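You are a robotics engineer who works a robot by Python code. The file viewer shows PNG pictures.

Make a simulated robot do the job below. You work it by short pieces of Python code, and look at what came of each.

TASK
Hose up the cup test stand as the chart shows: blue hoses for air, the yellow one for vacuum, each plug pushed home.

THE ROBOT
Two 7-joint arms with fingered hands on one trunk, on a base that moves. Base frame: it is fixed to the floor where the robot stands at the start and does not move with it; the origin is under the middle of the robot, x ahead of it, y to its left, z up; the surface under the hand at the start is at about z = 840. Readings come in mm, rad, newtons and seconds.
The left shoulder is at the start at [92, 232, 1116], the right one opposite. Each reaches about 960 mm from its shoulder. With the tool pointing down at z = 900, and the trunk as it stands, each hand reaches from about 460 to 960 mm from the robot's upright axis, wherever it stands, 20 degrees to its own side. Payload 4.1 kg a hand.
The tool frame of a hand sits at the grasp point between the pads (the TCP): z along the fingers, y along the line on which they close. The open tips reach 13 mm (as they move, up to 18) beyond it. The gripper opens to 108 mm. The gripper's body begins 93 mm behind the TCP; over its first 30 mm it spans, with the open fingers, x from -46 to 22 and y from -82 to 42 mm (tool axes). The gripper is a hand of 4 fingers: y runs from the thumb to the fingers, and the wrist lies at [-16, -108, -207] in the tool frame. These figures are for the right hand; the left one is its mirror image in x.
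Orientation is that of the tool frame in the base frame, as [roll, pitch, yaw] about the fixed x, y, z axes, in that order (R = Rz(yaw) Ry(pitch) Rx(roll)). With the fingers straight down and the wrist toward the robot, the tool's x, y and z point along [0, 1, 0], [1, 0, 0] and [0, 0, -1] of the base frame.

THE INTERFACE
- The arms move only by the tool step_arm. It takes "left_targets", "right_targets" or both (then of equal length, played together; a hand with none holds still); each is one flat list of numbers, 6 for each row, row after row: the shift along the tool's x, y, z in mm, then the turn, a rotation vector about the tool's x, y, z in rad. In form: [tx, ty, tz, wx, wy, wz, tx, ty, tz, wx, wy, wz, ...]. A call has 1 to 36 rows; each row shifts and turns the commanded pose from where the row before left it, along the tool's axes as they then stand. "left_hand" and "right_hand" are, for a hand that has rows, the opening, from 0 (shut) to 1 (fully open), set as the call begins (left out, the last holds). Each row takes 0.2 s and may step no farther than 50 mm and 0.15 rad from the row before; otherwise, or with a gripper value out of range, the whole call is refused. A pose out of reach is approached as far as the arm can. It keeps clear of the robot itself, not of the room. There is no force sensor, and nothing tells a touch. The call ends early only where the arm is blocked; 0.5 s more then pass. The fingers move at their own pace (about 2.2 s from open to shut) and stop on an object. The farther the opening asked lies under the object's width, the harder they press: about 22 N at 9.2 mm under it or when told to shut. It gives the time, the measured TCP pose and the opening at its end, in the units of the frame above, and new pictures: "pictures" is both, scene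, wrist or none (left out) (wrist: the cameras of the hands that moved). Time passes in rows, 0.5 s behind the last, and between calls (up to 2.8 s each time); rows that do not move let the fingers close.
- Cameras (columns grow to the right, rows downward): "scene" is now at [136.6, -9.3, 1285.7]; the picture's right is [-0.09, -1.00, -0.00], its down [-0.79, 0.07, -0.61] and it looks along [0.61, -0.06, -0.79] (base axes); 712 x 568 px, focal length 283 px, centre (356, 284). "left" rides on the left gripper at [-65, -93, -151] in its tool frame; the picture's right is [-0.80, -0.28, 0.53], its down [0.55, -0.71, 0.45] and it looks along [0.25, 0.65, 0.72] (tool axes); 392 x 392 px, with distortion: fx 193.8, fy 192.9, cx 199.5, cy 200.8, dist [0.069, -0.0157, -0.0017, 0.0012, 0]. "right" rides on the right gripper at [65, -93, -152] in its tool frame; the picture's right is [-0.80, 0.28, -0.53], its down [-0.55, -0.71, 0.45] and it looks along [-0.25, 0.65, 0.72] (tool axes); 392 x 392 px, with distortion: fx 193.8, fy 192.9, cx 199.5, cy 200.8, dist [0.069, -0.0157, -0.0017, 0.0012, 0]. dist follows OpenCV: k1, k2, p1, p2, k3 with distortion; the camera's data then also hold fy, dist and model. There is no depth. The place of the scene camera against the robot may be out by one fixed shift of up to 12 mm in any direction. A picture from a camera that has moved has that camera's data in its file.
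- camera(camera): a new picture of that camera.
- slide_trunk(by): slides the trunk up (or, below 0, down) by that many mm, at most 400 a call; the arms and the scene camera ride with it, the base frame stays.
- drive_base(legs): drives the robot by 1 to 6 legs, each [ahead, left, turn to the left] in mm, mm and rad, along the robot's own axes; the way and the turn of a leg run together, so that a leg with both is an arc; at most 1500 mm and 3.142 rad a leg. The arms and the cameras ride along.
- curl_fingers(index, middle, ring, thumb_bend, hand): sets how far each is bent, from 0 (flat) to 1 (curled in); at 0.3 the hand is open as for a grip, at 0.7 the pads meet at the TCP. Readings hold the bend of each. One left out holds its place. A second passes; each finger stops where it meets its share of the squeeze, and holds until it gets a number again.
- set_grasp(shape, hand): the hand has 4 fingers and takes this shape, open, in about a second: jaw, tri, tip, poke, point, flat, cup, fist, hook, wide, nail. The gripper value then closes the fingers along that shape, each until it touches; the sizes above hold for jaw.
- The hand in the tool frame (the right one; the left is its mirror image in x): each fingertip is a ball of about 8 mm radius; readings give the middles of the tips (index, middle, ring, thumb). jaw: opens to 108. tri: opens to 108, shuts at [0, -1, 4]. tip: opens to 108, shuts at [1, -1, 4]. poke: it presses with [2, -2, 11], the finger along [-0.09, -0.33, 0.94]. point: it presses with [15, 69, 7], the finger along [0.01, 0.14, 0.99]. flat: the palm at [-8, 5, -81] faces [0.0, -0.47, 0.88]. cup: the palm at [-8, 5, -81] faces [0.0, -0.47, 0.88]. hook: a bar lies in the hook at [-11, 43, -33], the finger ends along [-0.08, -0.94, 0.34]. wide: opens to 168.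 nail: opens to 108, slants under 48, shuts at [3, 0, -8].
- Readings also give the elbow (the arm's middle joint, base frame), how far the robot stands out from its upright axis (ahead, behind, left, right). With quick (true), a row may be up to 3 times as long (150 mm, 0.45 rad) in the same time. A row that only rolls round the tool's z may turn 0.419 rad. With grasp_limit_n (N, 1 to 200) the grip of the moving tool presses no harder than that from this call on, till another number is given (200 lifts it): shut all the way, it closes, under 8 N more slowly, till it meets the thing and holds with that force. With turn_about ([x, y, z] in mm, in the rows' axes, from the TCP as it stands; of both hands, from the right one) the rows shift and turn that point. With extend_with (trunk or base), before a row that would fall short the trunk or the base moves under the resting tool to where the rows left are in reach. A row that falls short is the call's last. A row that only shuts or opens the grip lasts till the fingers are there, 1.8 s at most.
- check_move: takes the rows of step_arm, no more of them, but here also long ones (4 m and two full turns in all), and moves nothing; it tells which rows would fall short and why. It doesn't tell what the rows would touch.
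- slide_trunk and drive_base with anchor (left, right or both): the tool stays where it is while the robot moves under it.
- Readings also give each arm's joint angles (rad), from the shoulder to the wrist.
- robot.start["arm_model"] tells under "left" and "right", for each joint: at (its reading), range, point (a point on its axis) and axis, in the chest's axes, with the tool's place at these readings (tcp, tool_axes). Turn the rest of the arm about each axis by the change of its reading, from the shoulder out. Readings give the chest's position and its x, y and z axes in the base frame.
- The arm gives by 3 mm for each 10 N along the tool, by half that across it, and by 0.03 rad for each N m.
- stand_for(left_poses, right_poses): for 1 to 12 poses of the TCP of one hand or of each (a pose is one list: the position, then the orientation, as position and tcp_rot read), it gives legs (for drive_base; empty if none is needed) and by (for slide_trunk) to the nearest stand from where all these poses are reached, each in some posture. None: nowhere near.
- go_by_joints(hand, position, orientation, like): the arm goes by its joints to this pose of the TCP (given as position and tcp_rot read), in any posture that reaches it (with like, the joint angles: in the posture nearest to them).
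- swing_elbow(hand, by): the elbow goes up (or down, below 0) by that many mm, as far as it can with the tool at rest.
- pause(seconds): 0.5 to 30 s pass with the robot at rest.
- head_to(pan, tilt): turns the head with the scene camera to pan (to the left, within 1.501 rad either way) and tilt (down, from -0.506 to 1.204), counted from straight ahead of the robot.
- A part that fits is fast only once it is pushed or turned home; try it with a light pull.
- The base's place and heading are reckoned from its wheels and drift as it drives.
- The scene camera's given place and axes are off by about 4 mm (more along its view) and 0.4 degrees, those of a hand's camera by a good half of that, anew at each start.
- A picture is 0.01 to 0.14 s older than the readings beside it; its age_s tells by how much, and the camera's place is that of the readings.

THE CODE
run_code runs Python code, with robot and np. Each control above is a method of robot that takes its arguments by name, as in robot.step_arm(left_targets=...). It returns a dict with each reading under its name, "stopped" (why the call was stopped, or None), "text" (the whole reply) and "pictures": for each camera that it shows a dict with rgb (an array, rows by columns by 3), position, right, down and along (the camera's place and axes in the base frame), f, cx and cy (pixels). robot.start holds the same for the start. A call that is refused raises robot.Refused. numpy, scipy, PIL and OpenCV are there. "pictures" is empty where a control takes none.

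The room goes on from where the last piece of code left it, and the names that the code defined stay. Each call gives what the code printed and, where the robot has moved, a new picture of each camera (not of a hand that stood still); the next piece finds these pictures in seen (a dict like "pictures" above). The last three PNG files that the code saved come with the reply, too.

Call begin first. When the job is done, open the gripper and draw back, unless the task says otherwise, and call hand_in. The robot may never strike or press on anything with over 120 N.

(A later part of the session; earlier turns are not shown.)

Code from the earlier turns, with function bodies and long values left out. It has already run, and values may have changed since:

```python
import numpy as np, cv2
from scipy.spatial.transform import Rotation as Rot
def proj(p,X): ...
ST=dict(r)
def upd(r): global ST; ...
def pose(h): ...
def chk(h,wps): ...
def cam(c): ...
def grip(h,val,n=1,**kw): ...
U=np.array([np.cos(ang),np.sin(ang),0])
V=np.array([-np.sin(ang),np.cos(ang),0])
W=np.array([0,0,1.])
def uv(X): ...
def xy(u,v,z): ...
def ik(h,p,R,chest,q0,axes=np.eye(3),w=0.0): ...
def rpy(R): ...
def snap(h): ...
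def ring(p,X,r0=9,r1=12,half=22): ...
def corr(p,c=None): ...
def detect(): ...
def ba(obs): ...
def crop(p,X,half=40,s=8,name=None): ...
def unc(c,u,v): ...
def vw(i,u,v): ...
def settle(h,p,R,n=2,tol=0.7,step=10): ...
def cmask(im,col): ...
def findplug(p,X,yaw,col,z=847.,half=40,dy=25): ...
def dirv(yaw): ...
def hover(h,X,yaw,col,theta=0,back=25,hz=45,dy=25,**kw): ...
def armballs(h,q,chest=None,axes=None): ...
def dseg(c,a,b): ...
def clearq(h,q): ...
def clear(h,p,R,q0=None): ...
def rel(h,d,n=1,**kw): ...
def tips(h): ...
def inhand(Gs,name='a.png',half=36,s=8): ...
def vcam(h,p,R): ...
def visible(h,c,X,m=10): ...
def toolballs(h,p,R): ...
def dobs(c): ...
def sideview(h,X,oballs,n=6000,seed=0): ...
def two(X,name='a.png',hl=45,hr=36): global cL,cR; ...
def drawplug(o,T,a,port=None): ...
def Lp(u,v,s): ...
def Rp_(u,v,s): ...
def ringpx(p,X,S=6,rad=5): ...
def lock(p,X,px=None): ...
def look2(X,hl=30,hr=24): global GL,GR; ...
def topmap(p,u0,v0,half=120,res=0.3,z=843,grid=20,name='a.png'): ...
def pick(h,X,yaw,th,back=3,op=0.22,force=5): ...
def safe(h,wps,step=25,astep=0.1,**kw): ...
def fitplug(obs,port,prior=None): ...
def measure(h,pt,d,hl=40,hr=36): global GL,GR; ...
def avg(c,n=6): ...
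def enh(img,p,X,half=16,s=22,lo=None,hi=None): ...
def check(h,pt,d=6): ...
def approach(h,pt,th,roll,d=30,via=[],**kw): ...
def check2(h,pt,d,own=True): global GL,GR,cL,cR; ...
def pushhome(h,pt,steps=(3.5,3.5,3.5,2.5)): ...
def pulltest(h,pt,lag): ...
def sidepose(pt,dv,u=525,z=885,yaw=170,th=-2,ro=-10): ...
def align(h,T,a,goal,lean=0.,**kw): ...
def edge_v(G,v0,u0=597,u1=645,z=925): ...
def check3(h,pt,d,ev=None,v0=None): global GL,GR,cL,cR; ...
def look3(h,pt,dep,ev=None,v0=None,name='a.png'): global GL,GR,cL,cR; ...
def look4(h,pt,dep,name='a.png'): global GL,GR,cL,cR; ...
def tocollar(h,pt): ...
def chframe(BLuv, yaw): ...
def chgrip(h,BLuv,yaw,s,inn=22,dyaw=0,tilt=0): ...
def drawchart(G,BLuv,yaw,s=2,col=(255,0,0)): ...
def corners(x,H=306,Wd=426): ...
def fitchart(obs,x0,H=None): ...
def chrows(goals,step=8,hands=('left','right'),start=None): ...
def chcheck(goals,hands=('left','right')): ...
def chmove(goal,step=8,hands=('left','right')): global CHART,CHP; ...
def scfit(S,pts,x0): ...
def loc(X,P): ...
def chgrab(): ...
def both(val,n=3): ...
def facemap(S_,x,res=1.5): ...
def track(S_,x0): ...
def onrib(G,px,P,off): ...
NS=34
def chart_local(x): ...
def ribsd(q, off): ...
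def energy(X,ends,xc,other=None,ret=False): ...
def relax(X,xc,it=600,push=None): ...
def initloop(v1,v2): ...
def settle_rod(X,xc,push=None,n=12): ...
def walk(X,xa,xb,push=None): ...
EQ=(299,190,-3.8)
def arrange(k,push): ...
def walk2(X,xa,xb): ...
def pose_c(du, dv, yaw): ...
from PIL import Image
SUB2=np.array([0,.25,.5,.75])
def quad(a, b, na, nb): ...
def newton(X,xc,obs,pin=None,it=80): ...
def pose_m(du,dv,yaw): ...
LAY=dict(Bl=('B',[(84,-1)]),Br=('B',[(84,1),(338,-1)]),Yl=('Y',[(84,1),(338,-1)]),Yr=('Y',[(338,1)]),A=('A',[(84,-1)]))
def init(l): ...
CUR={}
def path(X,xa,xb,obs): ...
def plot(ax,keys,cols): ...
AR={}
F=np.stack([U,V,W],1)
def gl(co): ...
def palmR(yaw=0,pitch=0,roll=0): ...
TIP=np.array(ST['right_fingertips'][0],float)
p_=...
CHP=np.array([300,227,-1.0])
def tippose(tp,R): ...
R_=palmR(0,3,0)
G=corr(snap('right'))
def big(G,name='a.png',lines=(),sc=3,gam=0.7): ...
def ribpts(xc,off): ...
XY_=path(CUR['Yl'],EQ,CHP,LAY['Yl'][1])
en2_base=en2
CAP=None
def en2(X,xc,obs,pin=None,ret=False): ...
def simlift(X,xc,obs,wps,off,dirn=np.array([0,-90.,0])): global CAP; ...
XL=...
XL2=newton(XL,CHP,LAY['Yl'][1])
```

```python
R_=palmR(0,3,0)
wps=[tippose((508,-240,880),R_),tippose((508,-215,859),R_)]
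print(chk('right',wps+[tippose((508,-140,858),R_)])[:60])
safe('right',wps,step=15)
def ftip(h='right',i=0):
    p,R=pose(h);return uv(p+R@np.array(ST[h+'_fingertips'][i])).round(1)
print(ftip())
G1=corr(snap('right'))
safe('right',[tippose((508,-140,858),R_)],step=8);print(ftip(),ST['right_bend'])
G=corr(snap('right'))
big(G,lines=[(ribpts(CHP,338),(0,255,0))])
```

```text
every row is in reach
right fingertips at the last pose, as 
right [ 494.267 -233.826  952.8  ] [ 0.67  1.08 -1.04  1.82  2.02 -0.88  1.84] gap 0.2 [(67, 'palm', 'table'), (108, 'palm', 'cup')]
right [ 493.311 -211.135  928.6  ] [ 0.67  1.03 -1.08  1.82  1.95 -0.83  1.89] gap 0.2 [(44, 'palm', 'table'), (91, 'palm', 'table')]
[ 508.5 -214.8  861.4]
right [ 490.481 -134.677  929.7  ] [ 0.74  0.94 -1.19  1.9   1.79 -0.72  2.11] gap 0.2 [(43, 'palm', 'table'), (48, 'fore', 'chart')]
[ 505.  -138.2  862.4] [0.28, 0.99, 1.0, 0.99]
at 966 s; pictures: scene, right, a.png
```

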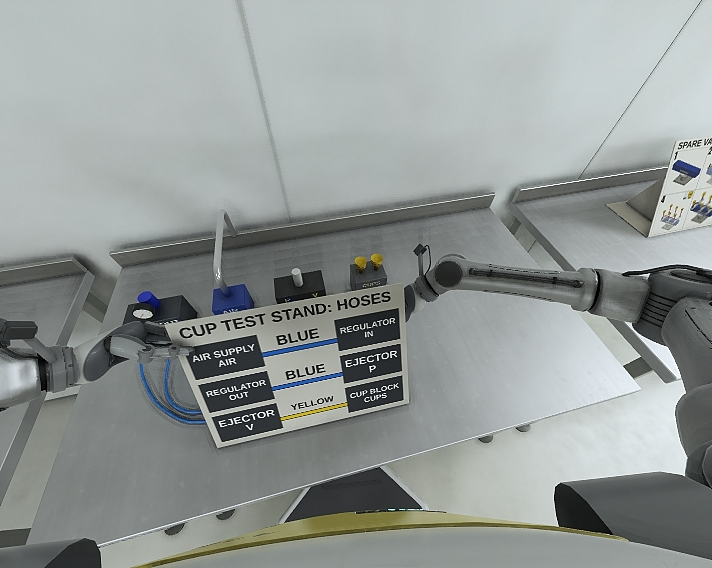

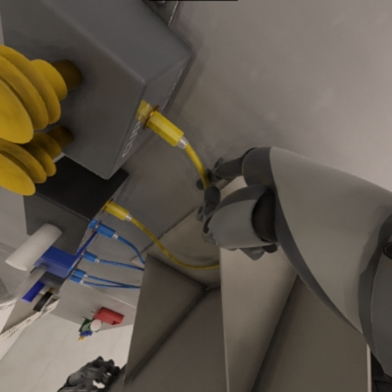

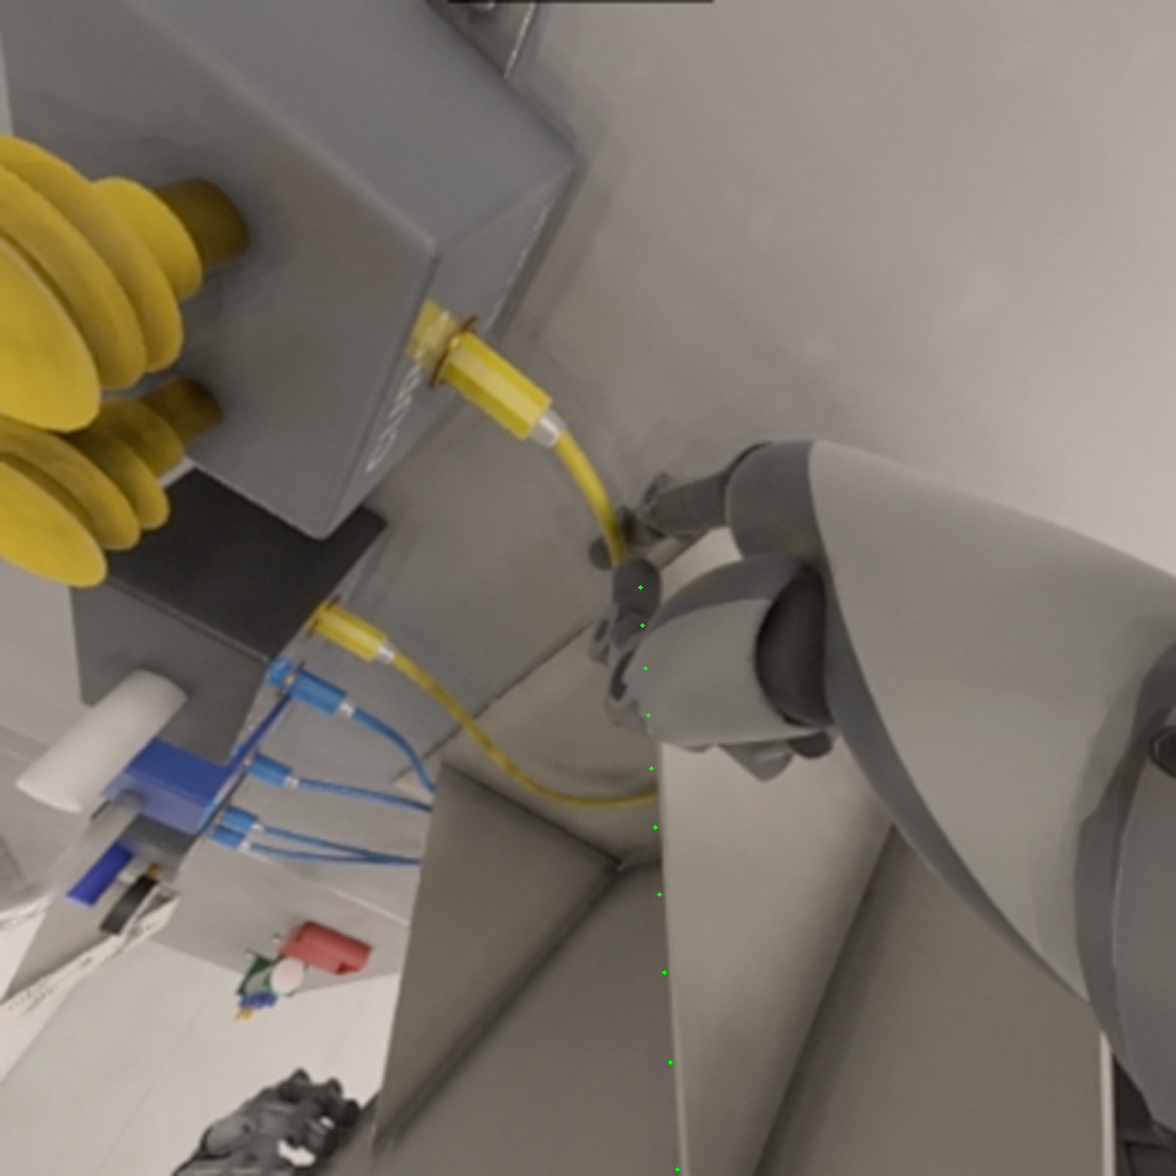

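```python
TIP=np.array(ST['right_fingertips'][0],float);print(TIP)
Gs=[]
for tp,ro in[((504,-135,886),3),((494,-134,912),8)]:
    R_=palmR(0,0,ro);print(clear('right',*tippose(tp,R_)));safe('right',[tippose(tp,R_)],step=5,astep=0.03);print(ftip(),ST['right_bend']);Gs.append(corr(snap('right')))
def bigs(Gs,name='a.png',sc=2,gam=0.7):
    Image.fromarray(np.hstack([cv2.resize(np.clip(255*(G['rgb']/255.)**gam,0,255).astype(np.uint8),None,fx=sc,fy=sc,interpolation=cv2.INTER_CUBIC) for G in Gs])).save(name)
bigs(Gs);print(track(cam('scene'),(295,235,0)))
```

```text
[15.1 67.3  0.2]
([(57, 'fore', 'chart'), (60, 'palm', 'table'), (65, 'palm', 'chart')], np.float64(0.0), np.float64(0.62))
right [ 493.221 -135.289  953.6  ] [ 0.74  0.96 -1.13  1.9   1.9  -0.77  2.08] gap 0.2 [(57, 'fore', 'chart'), (62, 'palm', 'table')]
[ 505.1 -134.9  885.7] [0.27, 0.99, 1.0, 0.99]
([(52, 'palm', 'chart'), (62, 'fore', 'chart'), (62, 'palm', 'chart')], np.float64(0.0), np.float64(0.58))
right [ 488.637 -135.514  981.2  ] [ 0.78  0.99 -1.12  1.94  1.95 -0.82  2.18] gap 103.3 [(50, 'palm', 'chart'), (60, 'palm', 'chart')]
[ 494.5 -135.8  913.4] [0.28, 0.99, 1.0, 0.99]
(array([294.2, 236.9,  -1.6]), np.float64(0.01))
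at 969 s; pictures: scene, right, a.png
```

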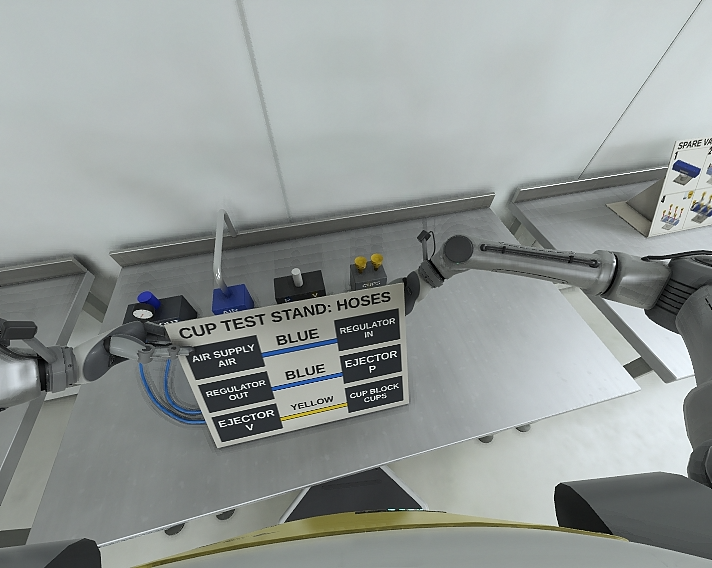

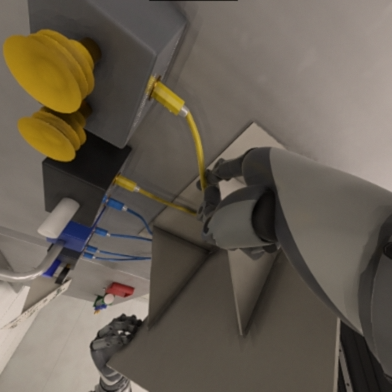

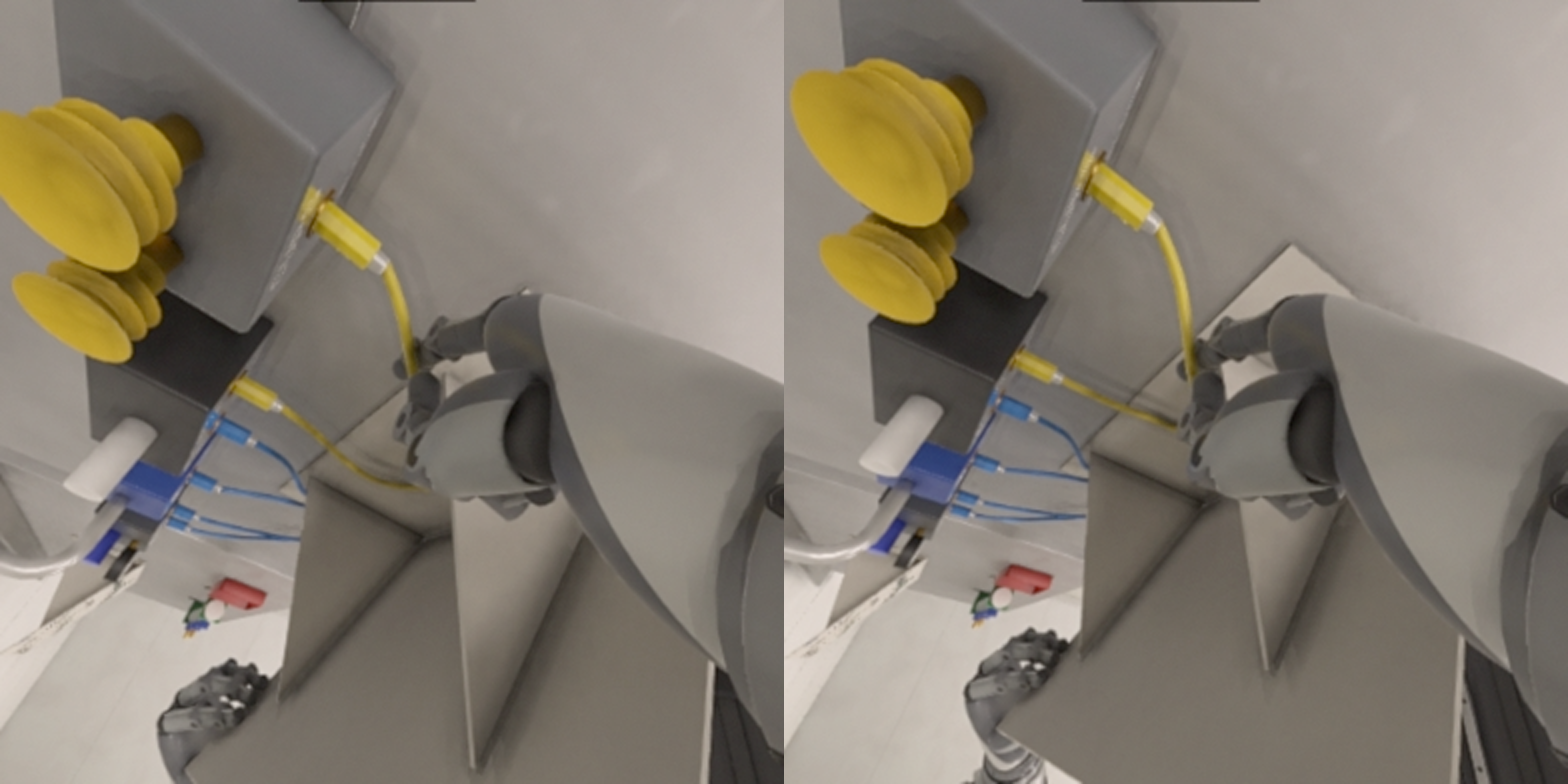

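```python
R_=palmR(0,0,8);safe('right',[tippose((496,-122,910),R_)],step=5)
upd(robot.curl_fingers(index=0.36,hand='right'));TIP=np.array(ST['right_fingertips'][0],float);print(TIP,ftip())
Gs=[]
for tp,ro in[((484,-124,944),14),((472,-126,966),20)]:
    R_=palmR(0,0,ro);print(clear('right',*tippose(tp,R_)));safe('right',[tippose(tp,R_)],step=5,astep=0.03);print(ftip(),ST['right_bend']);Gs.append(corr(snap('right')))
bigs(Gs);print(track(cam('scene'),(295,235,0)))
```

```text
right [ 490.162 -120.575  979.2  ] [ 0.79  0.96 -1.14  1.94  1.92 -0.8   2.21] gap 0.0 [(46, 'palm', 'chart'), (49, 'fore', 'chart')]
[ 8.7 53.8  3.9] [ 491.3 -116.9  924.6]
([(44, 'palm', 'chart'), (51, 'palm', 'chart'), (60, 'flange', 'chart')], np.float64(0.0), np.float64(0.59))
right [ 489.019 -128.897  997.3  ] [ 0.82  0.98 -1.11  1.93  2.03 -0.89  2.25] gap 23.2 [(43, 'palm', 'chart'), (49, 'palm', 'chart')]
[ 484.3 -124.6  943. ] [0.36, 0.99, 1.0, 0.99]
([(34, 'palm', 'chart'), (35, 'palm', 'chart'), (57, 'flange', 'chart')], np.float64(0.0), np.float64(0.58))
right [ 482.102 -129.178 1019.5  ] [ 0.86  1.   -1.09  1.94  2.11 -0.96  2.32] gap 23.2 [(31, 'palm', 'chart'), (32, 'palm', 'chart')]
[ 472.  -125.4  965.9] [0.36, 0.99, 1.0, 0.99]
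(array([294.1, 236.9,  -1.5]), np.float64(0.011))
at 975 s; pictures: scene, right, a.png
```

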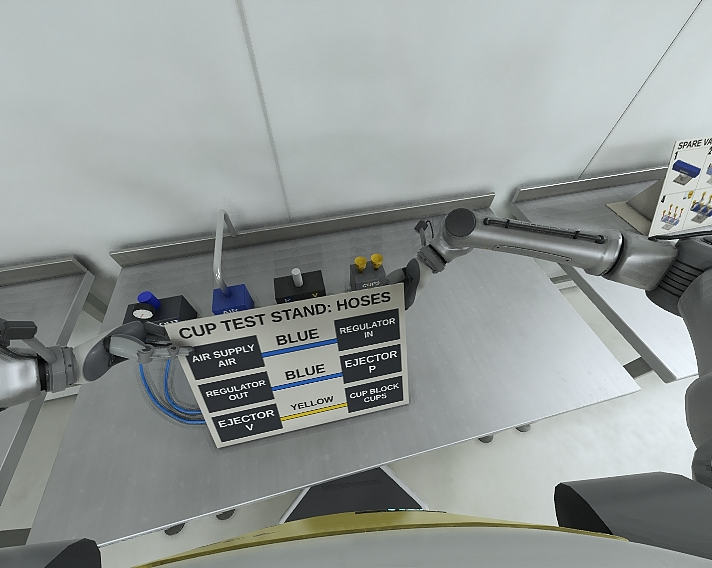

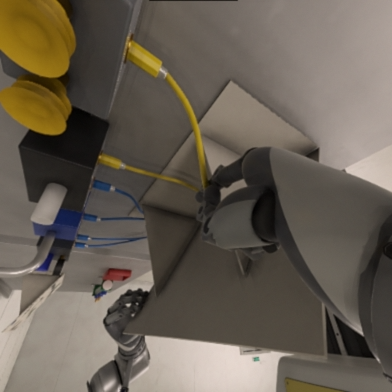

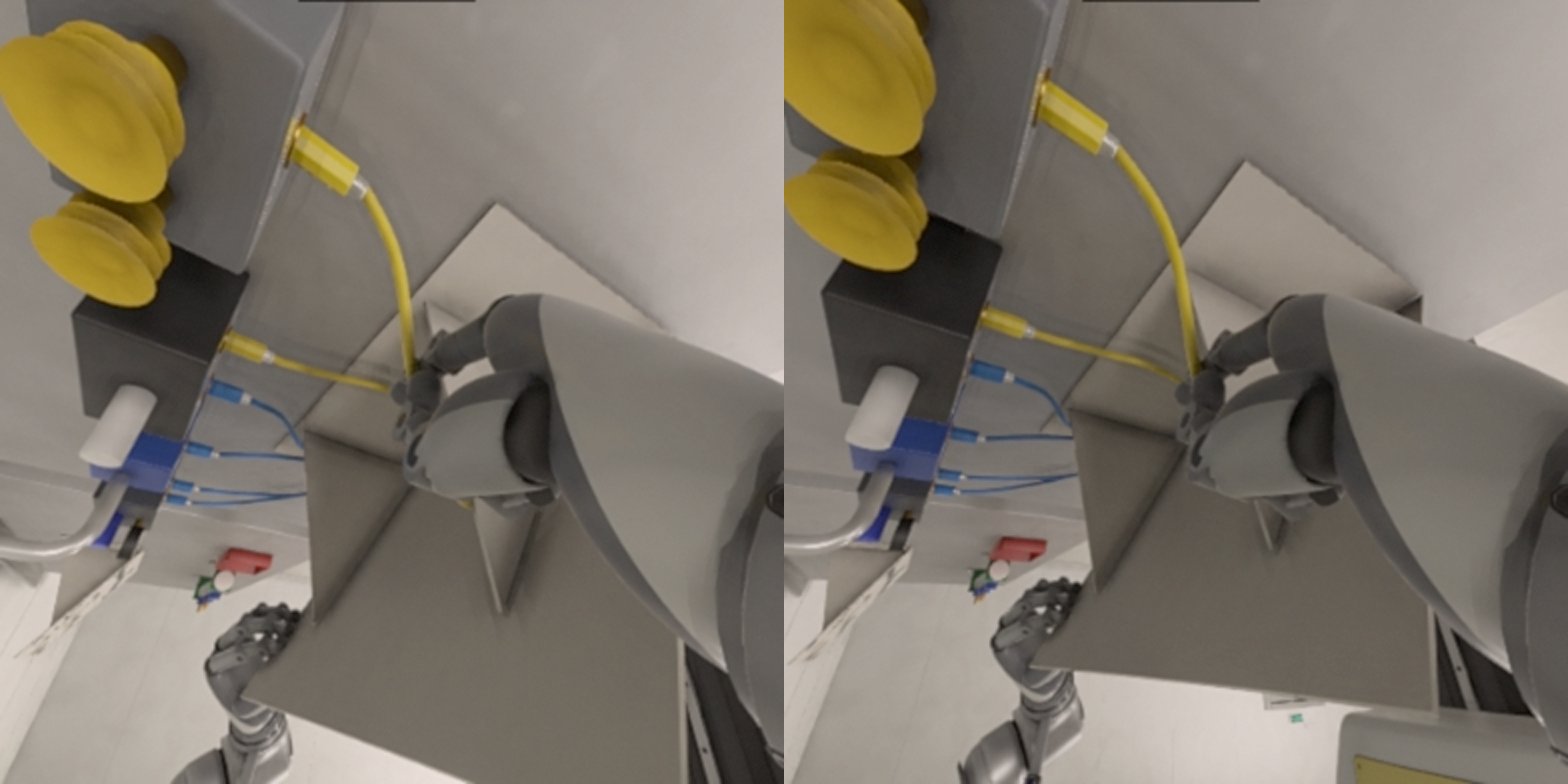

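```python
Gs=[]
for tp,ro in[((466,-136,986),24),((466,-156,1000),27)]:
    R_=palmR(0,-3,ro);print(clear('right',*tippose(tp,R_)));safe('right',[tippose(tp,R_)],step=4,astep=0.03);print(ftip(),ST['right_bend']);Gs.append(corr(snap('right')))
bigs(Gs);print(track(cam('scene'),(295,235,0)))
big(corr(snap('left')),'b.png',sc=2)
```

```text
([(30, 'palm', 'chart'), (40, 'palm', 'chart'), (72, 'flange', 'chart')], np.float64(0.0), np.float64(0.62))
right [ 480.19  -142.643 1039.2  ] [ 0.84  1.02 -1.04  1.9   2.23 -1.04  2.28] gap 23.2 [(28, 'palm', 'chart'), (39, 'palm', 'chart')]
[ 466.3 -136.   986.8] [0.36, 0.99, 1.0, 0.99]
([(38, 'palm', 'chart'), (55, 'palm', 'chart'), (93, 'flange', 'chart')], np.float64(0.0), np.float64(0.61))
right [ 481.323 -162.125 1050.9  ] [ 0.86  1.04 -1.02  1.87  2.29 -1.11  2.3 ] gap 23.2 [(36, 'palm', 'chart'), (52, 'palm', 'chart')]
[ 464.6 -155.8  999.3] [0.36, 0.99, 1.0, 0.99]
(array([294.5, 237.1,  -1.6]), np.float64(0.011))
at 978 s; pictures: scene, right, a.png, b.png
```

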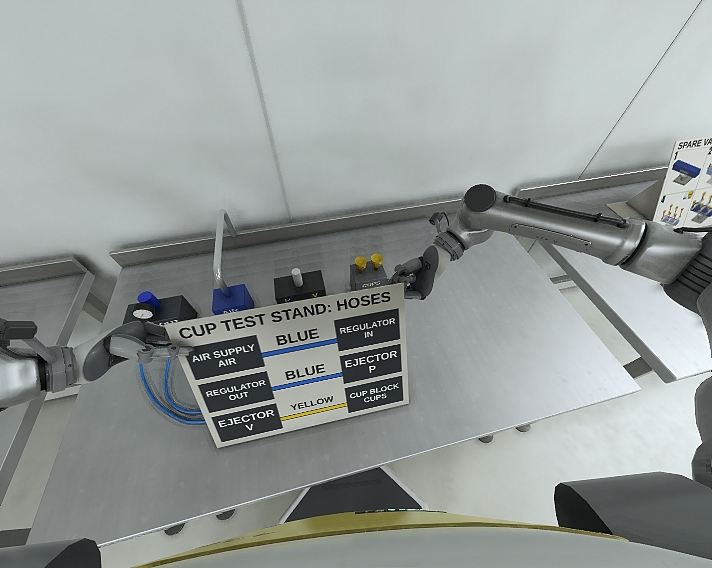

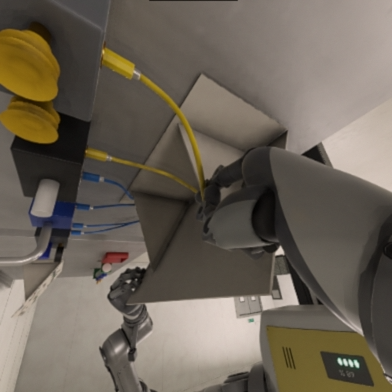

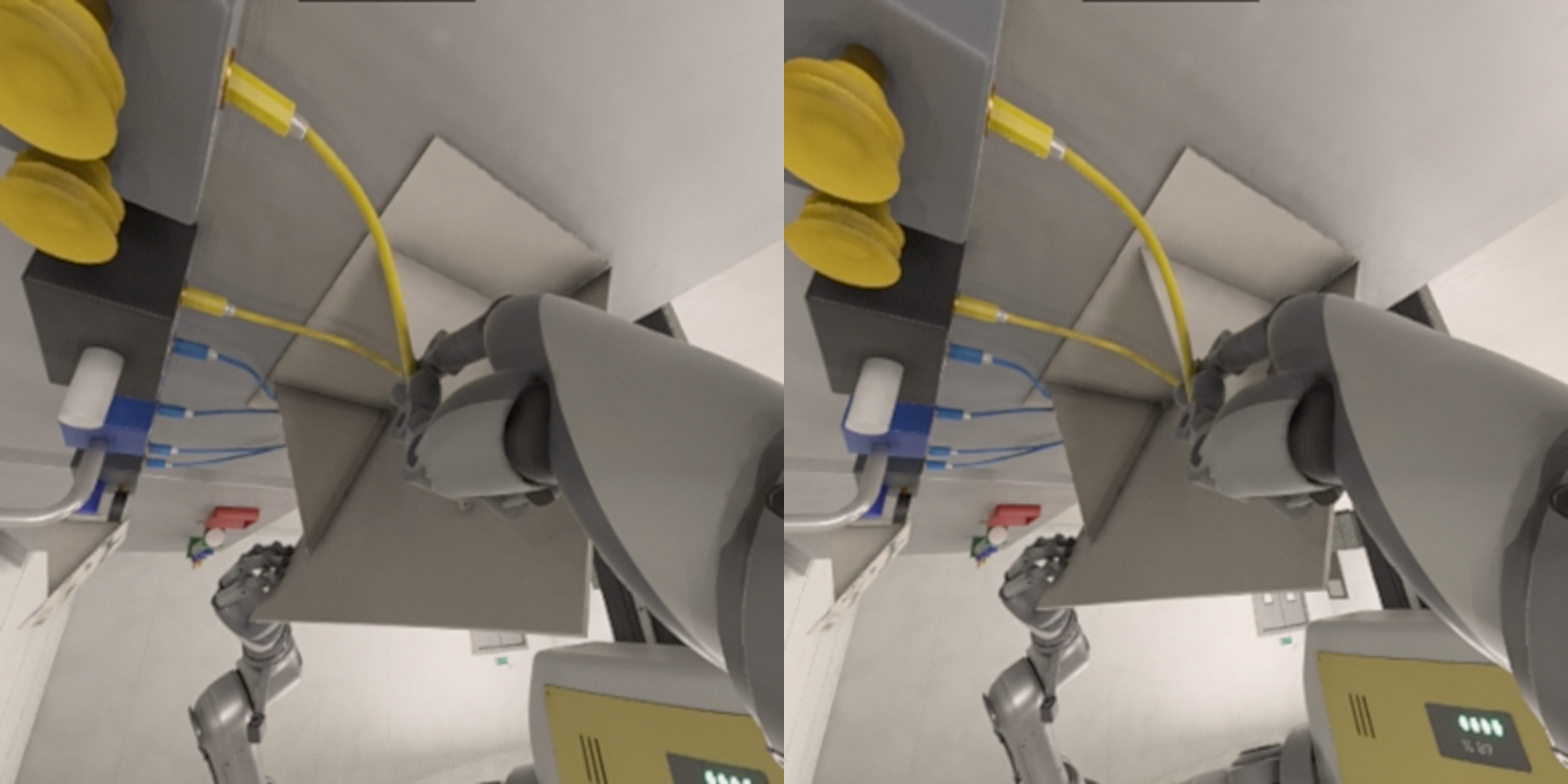

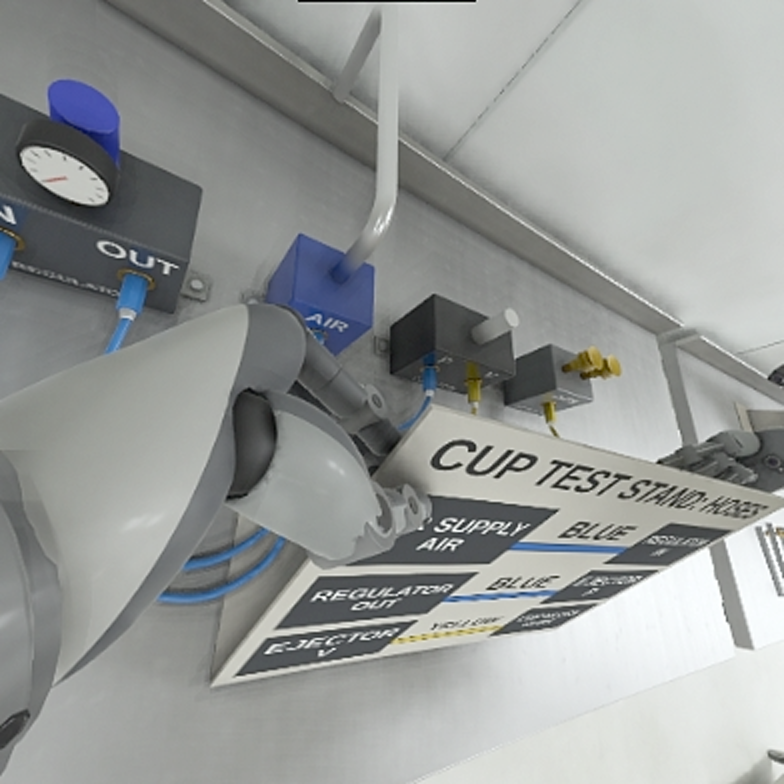

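```python
CHP=np.array([300,228,-1.8])
def offs_(x,home=(353,234,-4.1)):
    out=[]
    for d in(0,47,95):
        o,M=chart_local(home);o2,M2=chart_local(x);v_=(o2+M2.T@[d,210,0]-o-M.T@[d,210,0])[:2];out.append((v_.round().tolist(),round(float(np.linalg.norm(v_)),1)))
    return out
print(offs_(CHP))
p_,R_=pose('right');G=corr(snap('right'))
o_,M_=chart_local(CHP)
lines=[(ribpts(CHP,338),(0,255,0))]
for i_,h_,c_ in((17,188,(255,0,0)),(20,172,(0,0,255))):
    Xa=newton(AR['Y',17,180],None,[],(i_,o_+M_.T@[186-0.32*h_,338,h_]));print(en2(Xa,None,[],(i_,o_+M_.T@[186-0.32*h_,338,h_]),ret=True)*1e5,Xa[20:27].round().tolist());lines.append((Xa,c_))
big(G,lines=lines)
```

```text
[([-45.0, -6.0], 45.0), ([-44.0, -5.0], 44.7), ([-44.0, -3.0], 44.5)]
[-12.968   0.793  -9.322] [[415.0, -157.0, 1013.0], [418.0, -168.0, 1003.0], [421.0, -178.0, 991.0], [425.0, -186.0, 979.0], [431.0, -191.0, 966.0], [438.0, -195.0, 952.0], [446.0, -197.0, 939.0]]
[-14.46   -3.315  -8.606] [[419.0, -114.0, 1011.0], [425.0, -127.0, 1005.0], [430.0, -139.0, 997.0], [436.0, -149.0, 987.0], [442.0, -158.0, 976.0], [448.0, -165.0, 964.0], [455.0, -171.0, 951.0]]
at 978 s; pictures: a.png
```

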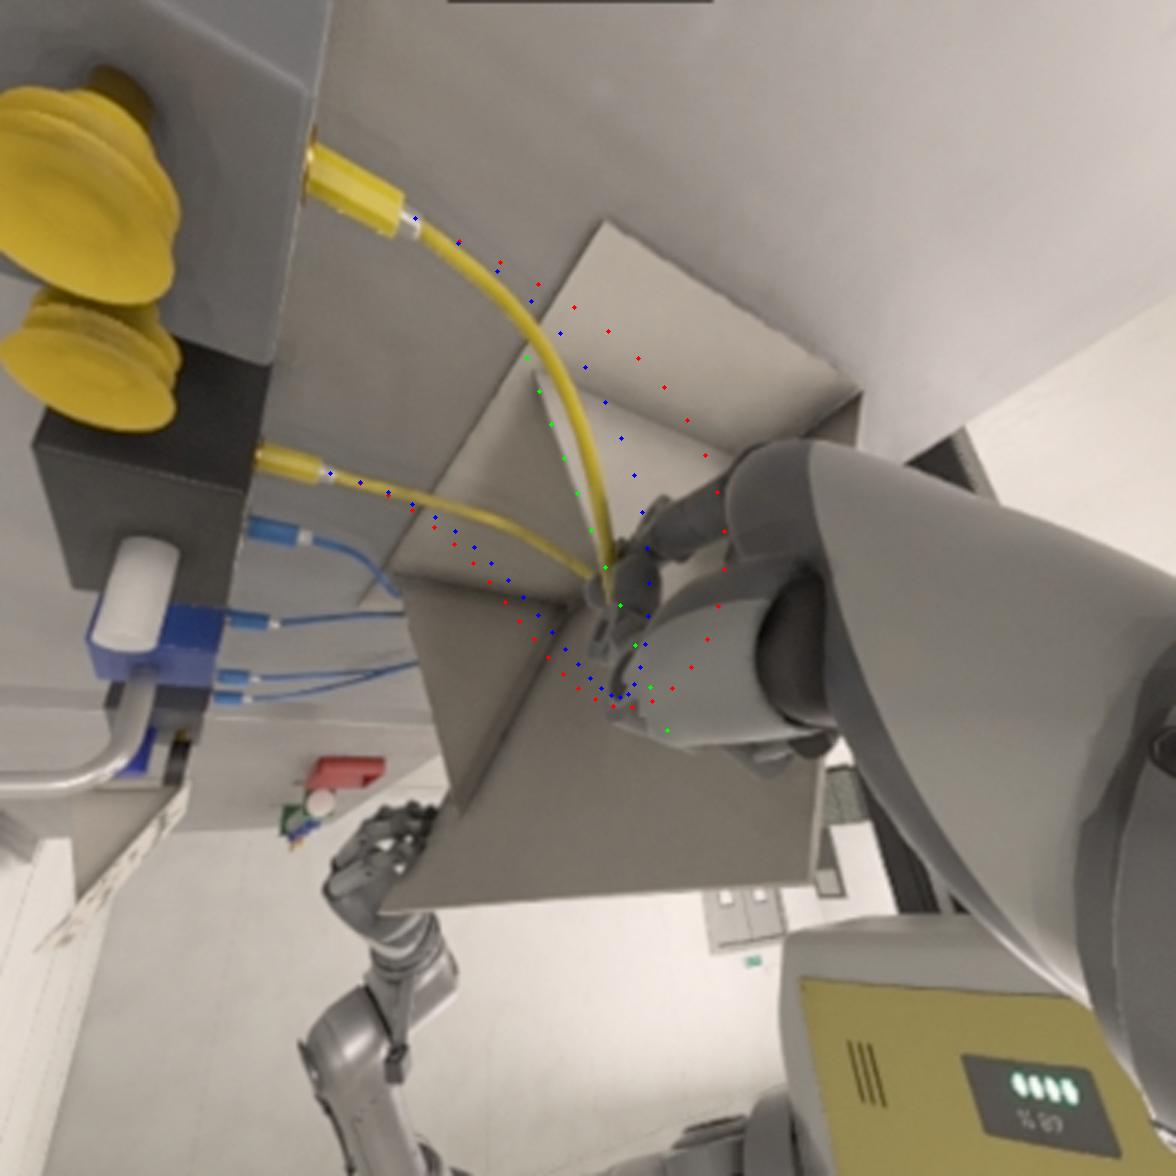

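```python
CHART={k_:uv(v_) for k_,v_ in corners(CHP).items()}
upd(robot.curl_fingers(index=0.42,hand='right'));TIP=np.array(ST['right_fingertips'][0],float);print(TIP,ftip())
Gs=[]
for tp,ya,ro in[((455,-172,1008),8,27),((440,-182,1014),16,27)]:
    R_=palmR(ya,-3,ro);print(clear('right',*tippose(tp,R_)));safe('right',[tippose(tp,R_)],step=4,astep=0.03);print(ftip(),ST['right_bend']);Gs.append(corr(snap('right')))
big(Gs[-1],lines=lines);print(track(cam('scene'),(295,235,0)))
```

```text
[ 7.8 45.7  3.1] [ 467.5 -156.8 1006.7]
([(51, 'palm', 'chart'), (67, 'palm', 'chart'), (107, 'flange', 'chart')], np.float64(0.0), np.float64(0.55))
right [ 470.27 -176.55 1052.9 ] [ 0.88  1.02 -1.02  1.79  2.34 -1.27  2.19] gap 20.3 [(50, 'palm', 'chart'), (67, 'palm', 'chart')]
[ 455.5 -172.9 1009. ] [0.42, 0.99, 1.0, 0.99]
([(54, 'palm', 'chart'), (70, 'palm', 'chart'), (112, 'flange', 'chart')], np.float64(0.0), np.float64(0.52))
right [ 454.921 -183.861 1058.8  ] [ 0.9   1.   -1.03  1.76  2.35 -1.41  2.11] gap 20.0 [(53, 'palm', 'chart'), (69, 'palm', 'chart')]
[ 440.2 -182.4 1014.7] [0.42, 0.99, 1.0, 0.99]
(array([294.2, 237.1,  -1.6]), np.float64(0.011))
at 983 s; pictures: scene, right, a.png
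```

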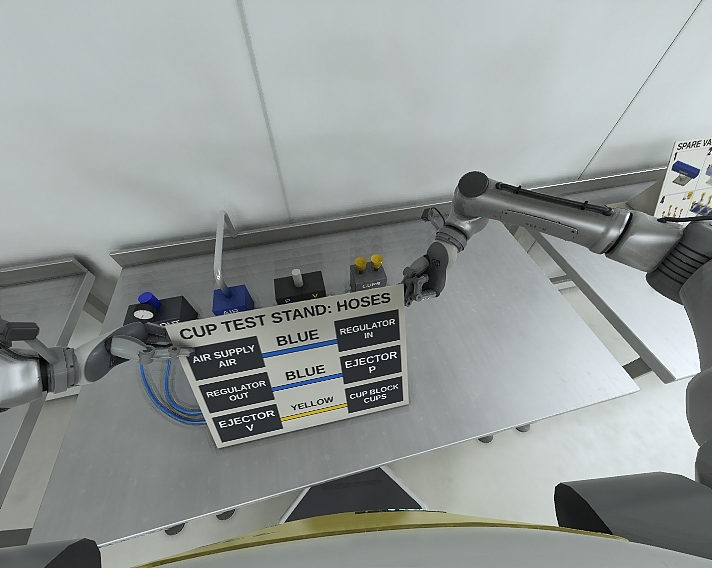

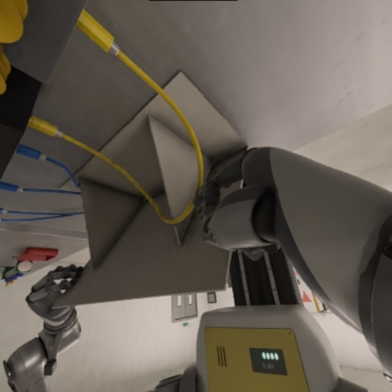

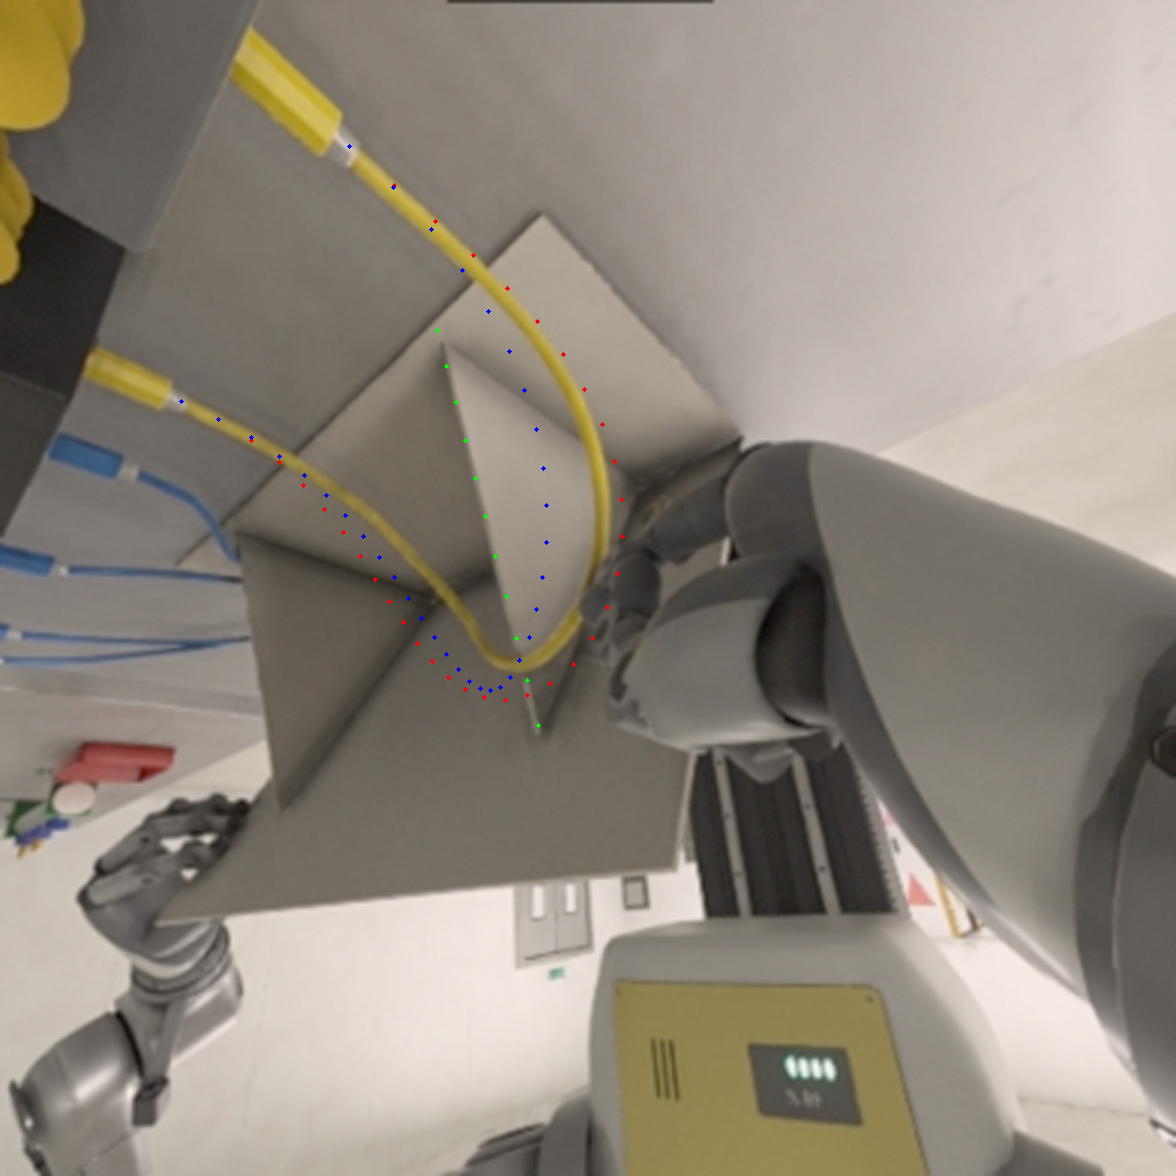

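```python
R_=palmR(10,0,22);safe('right',[tippose((462,-205,1020),R_),tippose((480,-240,1015),R_)],step=6,astep=0.04)
G0=corr(snap('right'));print(track(cam('scene'),(295,235,0)))
for val in(0.06,0.12,0.2):
    grip('left',val,n=5);upd(robot.pause(seconds=1.5));print(val,tips('left'),track(cam('scene'),(295,235,0)))
G=corr(snap('right'));big(G,lines=lines)
```

```text
right [ 472.698 -205.628 1063.9  ] [ 0.89  1.08 -1.    1.81  2.3  -1.3   2.12] gap 20.0 [(73, 'palm', 'chart'), (89, 'palm', 'chart')]
right [ 489.871 -242.269 1061.1  ] [ 0.89  1.08 -0.98  1.69  2.32 -1.39  2.05] gap 20.0 [(112, 'palm', 'chart'), (129, 'palm', 'chart')]
(array([294.2, 237.4,  -1.6]), np.float64(0.01))
0.06 [ 421.865  203.176 1055.   ] gap 6.0 idx [-8.1, 10.7, 4.0] mid [9.0, 10.8, 3.5] th [-0.5, -12.1, 3.5] (array([296.9, 237.6,  -2.1]), np.float64(0.01))
0.12 [ 422.305  203.414 1054.7  ] gap 12.1 idx [-7.4, 14.0, 4.3] mid [8.7, 14.4, 4.2] th [0.0, -15.2, 2.7] (array([296.9, 237.7,  -2.1]), np.float64(0.011))
0.2 [ 422.305  203.414 1054.7  ] gap 20.0 idx [-8.6, 17.4, 3.0] mid [9.2, 18.4, 4.0] th [0.9, -19.3, 2.8] (array([296.9, 237.7,  -2.1]), np.float64(0.011))
at 995 s; pictures: scene, right, left, a.png
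```

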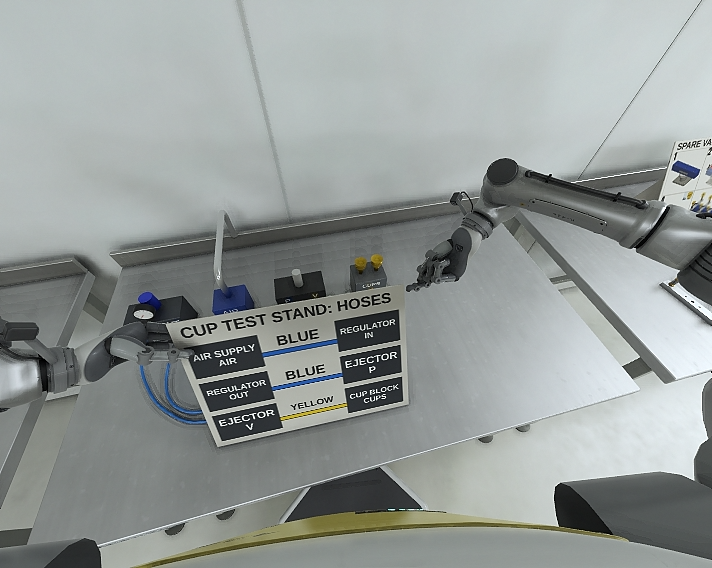

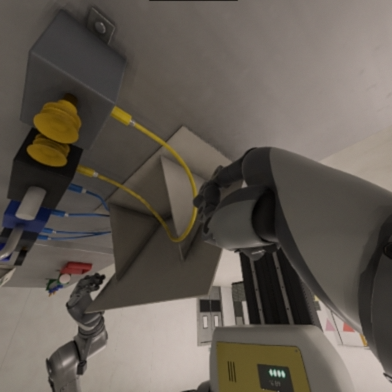

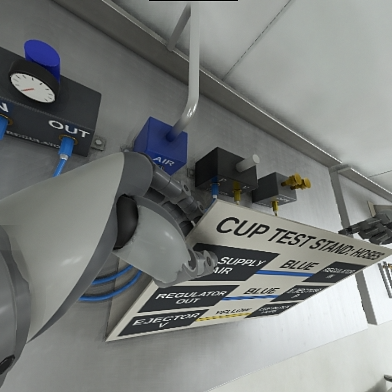

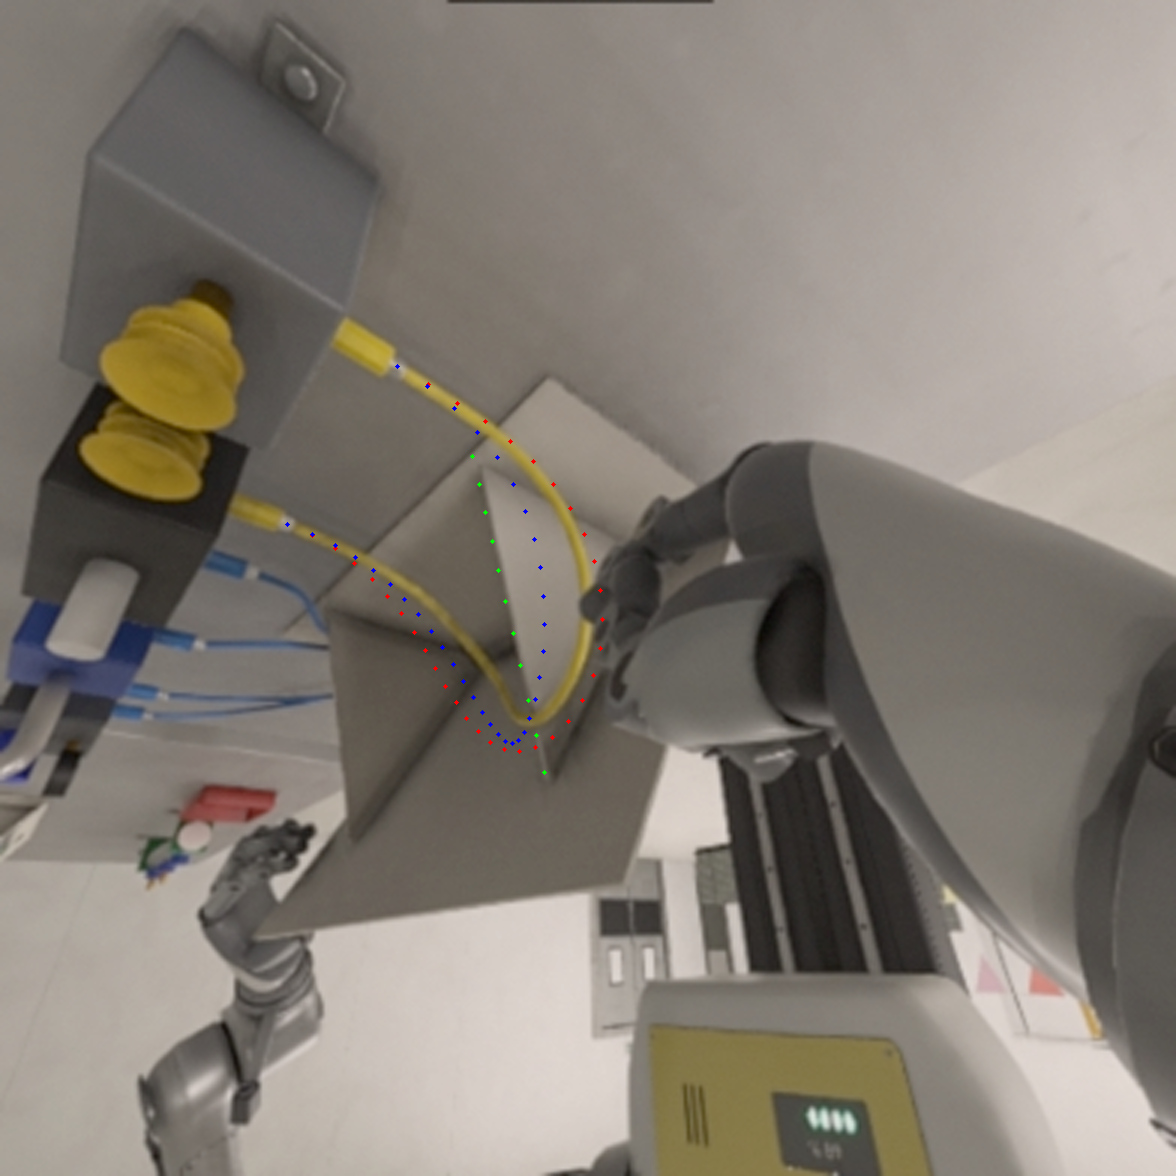

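```python
upd(robot.step_arm(left_targets=[0.]*6*6,left_hand=0.0,grasp_limit_n=22));x_=track(cam('scene'),(295,235,0))[0];print(tips('left'),x_)
CHP=np.array([x_[0]+5.5,x_[1]-9,x_[2]-0.3]);print(CHP,offs_(CHP))
goal=pose_m(-30,-3,2);print(goal)
chmove(goal,step=4,hands=('left',))
x_=track(cam('scene'),(295,235,0))[0];print(x_,offs_(x_+[5.5,-9,-0.3]),tips('left'))
G=corr(snap('right'));big(G,lines=[(ribpts(x_+[5.5,-9,-0.3],338),(0,255,0))])
```

```text
[ 422.211  204.136 1055.   ] gap 0.0 idx [-10.5, 3.6, 4.2] mid [9.3, 5.1, 2.9] th [-1.5, -8.7, 3.7] [298.5 238.7  -2.3]
[304.  229.7  -2.6] [([-44.0, -5.0], 43.8), ([-43.0, -3.0], 43.6), ([-43.0, -2.0], 43.4)]
(np.float64(300.5649903104676), np.float64(226.40885302985808), 2)
left [ 421.  209. 1056.] [ 1.18  1.78 -1.95  2.23 -2.36 -0.17 -0.95] [(145, 'palm', 'gauge'), (172, 'palm', 'reg')]
[296.9 243.6  -2.3] [([-45.0, 0.0], 45.1), ([-45.0, 2.0], 45.1), ([-45.0, 3.0], 45.1)] [ 421.477  208.694 1055.6  ] gap 0.0 idx [-8.1, 4.1, 3.5] mid [9.3, 5.1, 2.9] th [-1.5, -8.7, 3.7]
at 1000 s; pictures: scene, left, a.png
```

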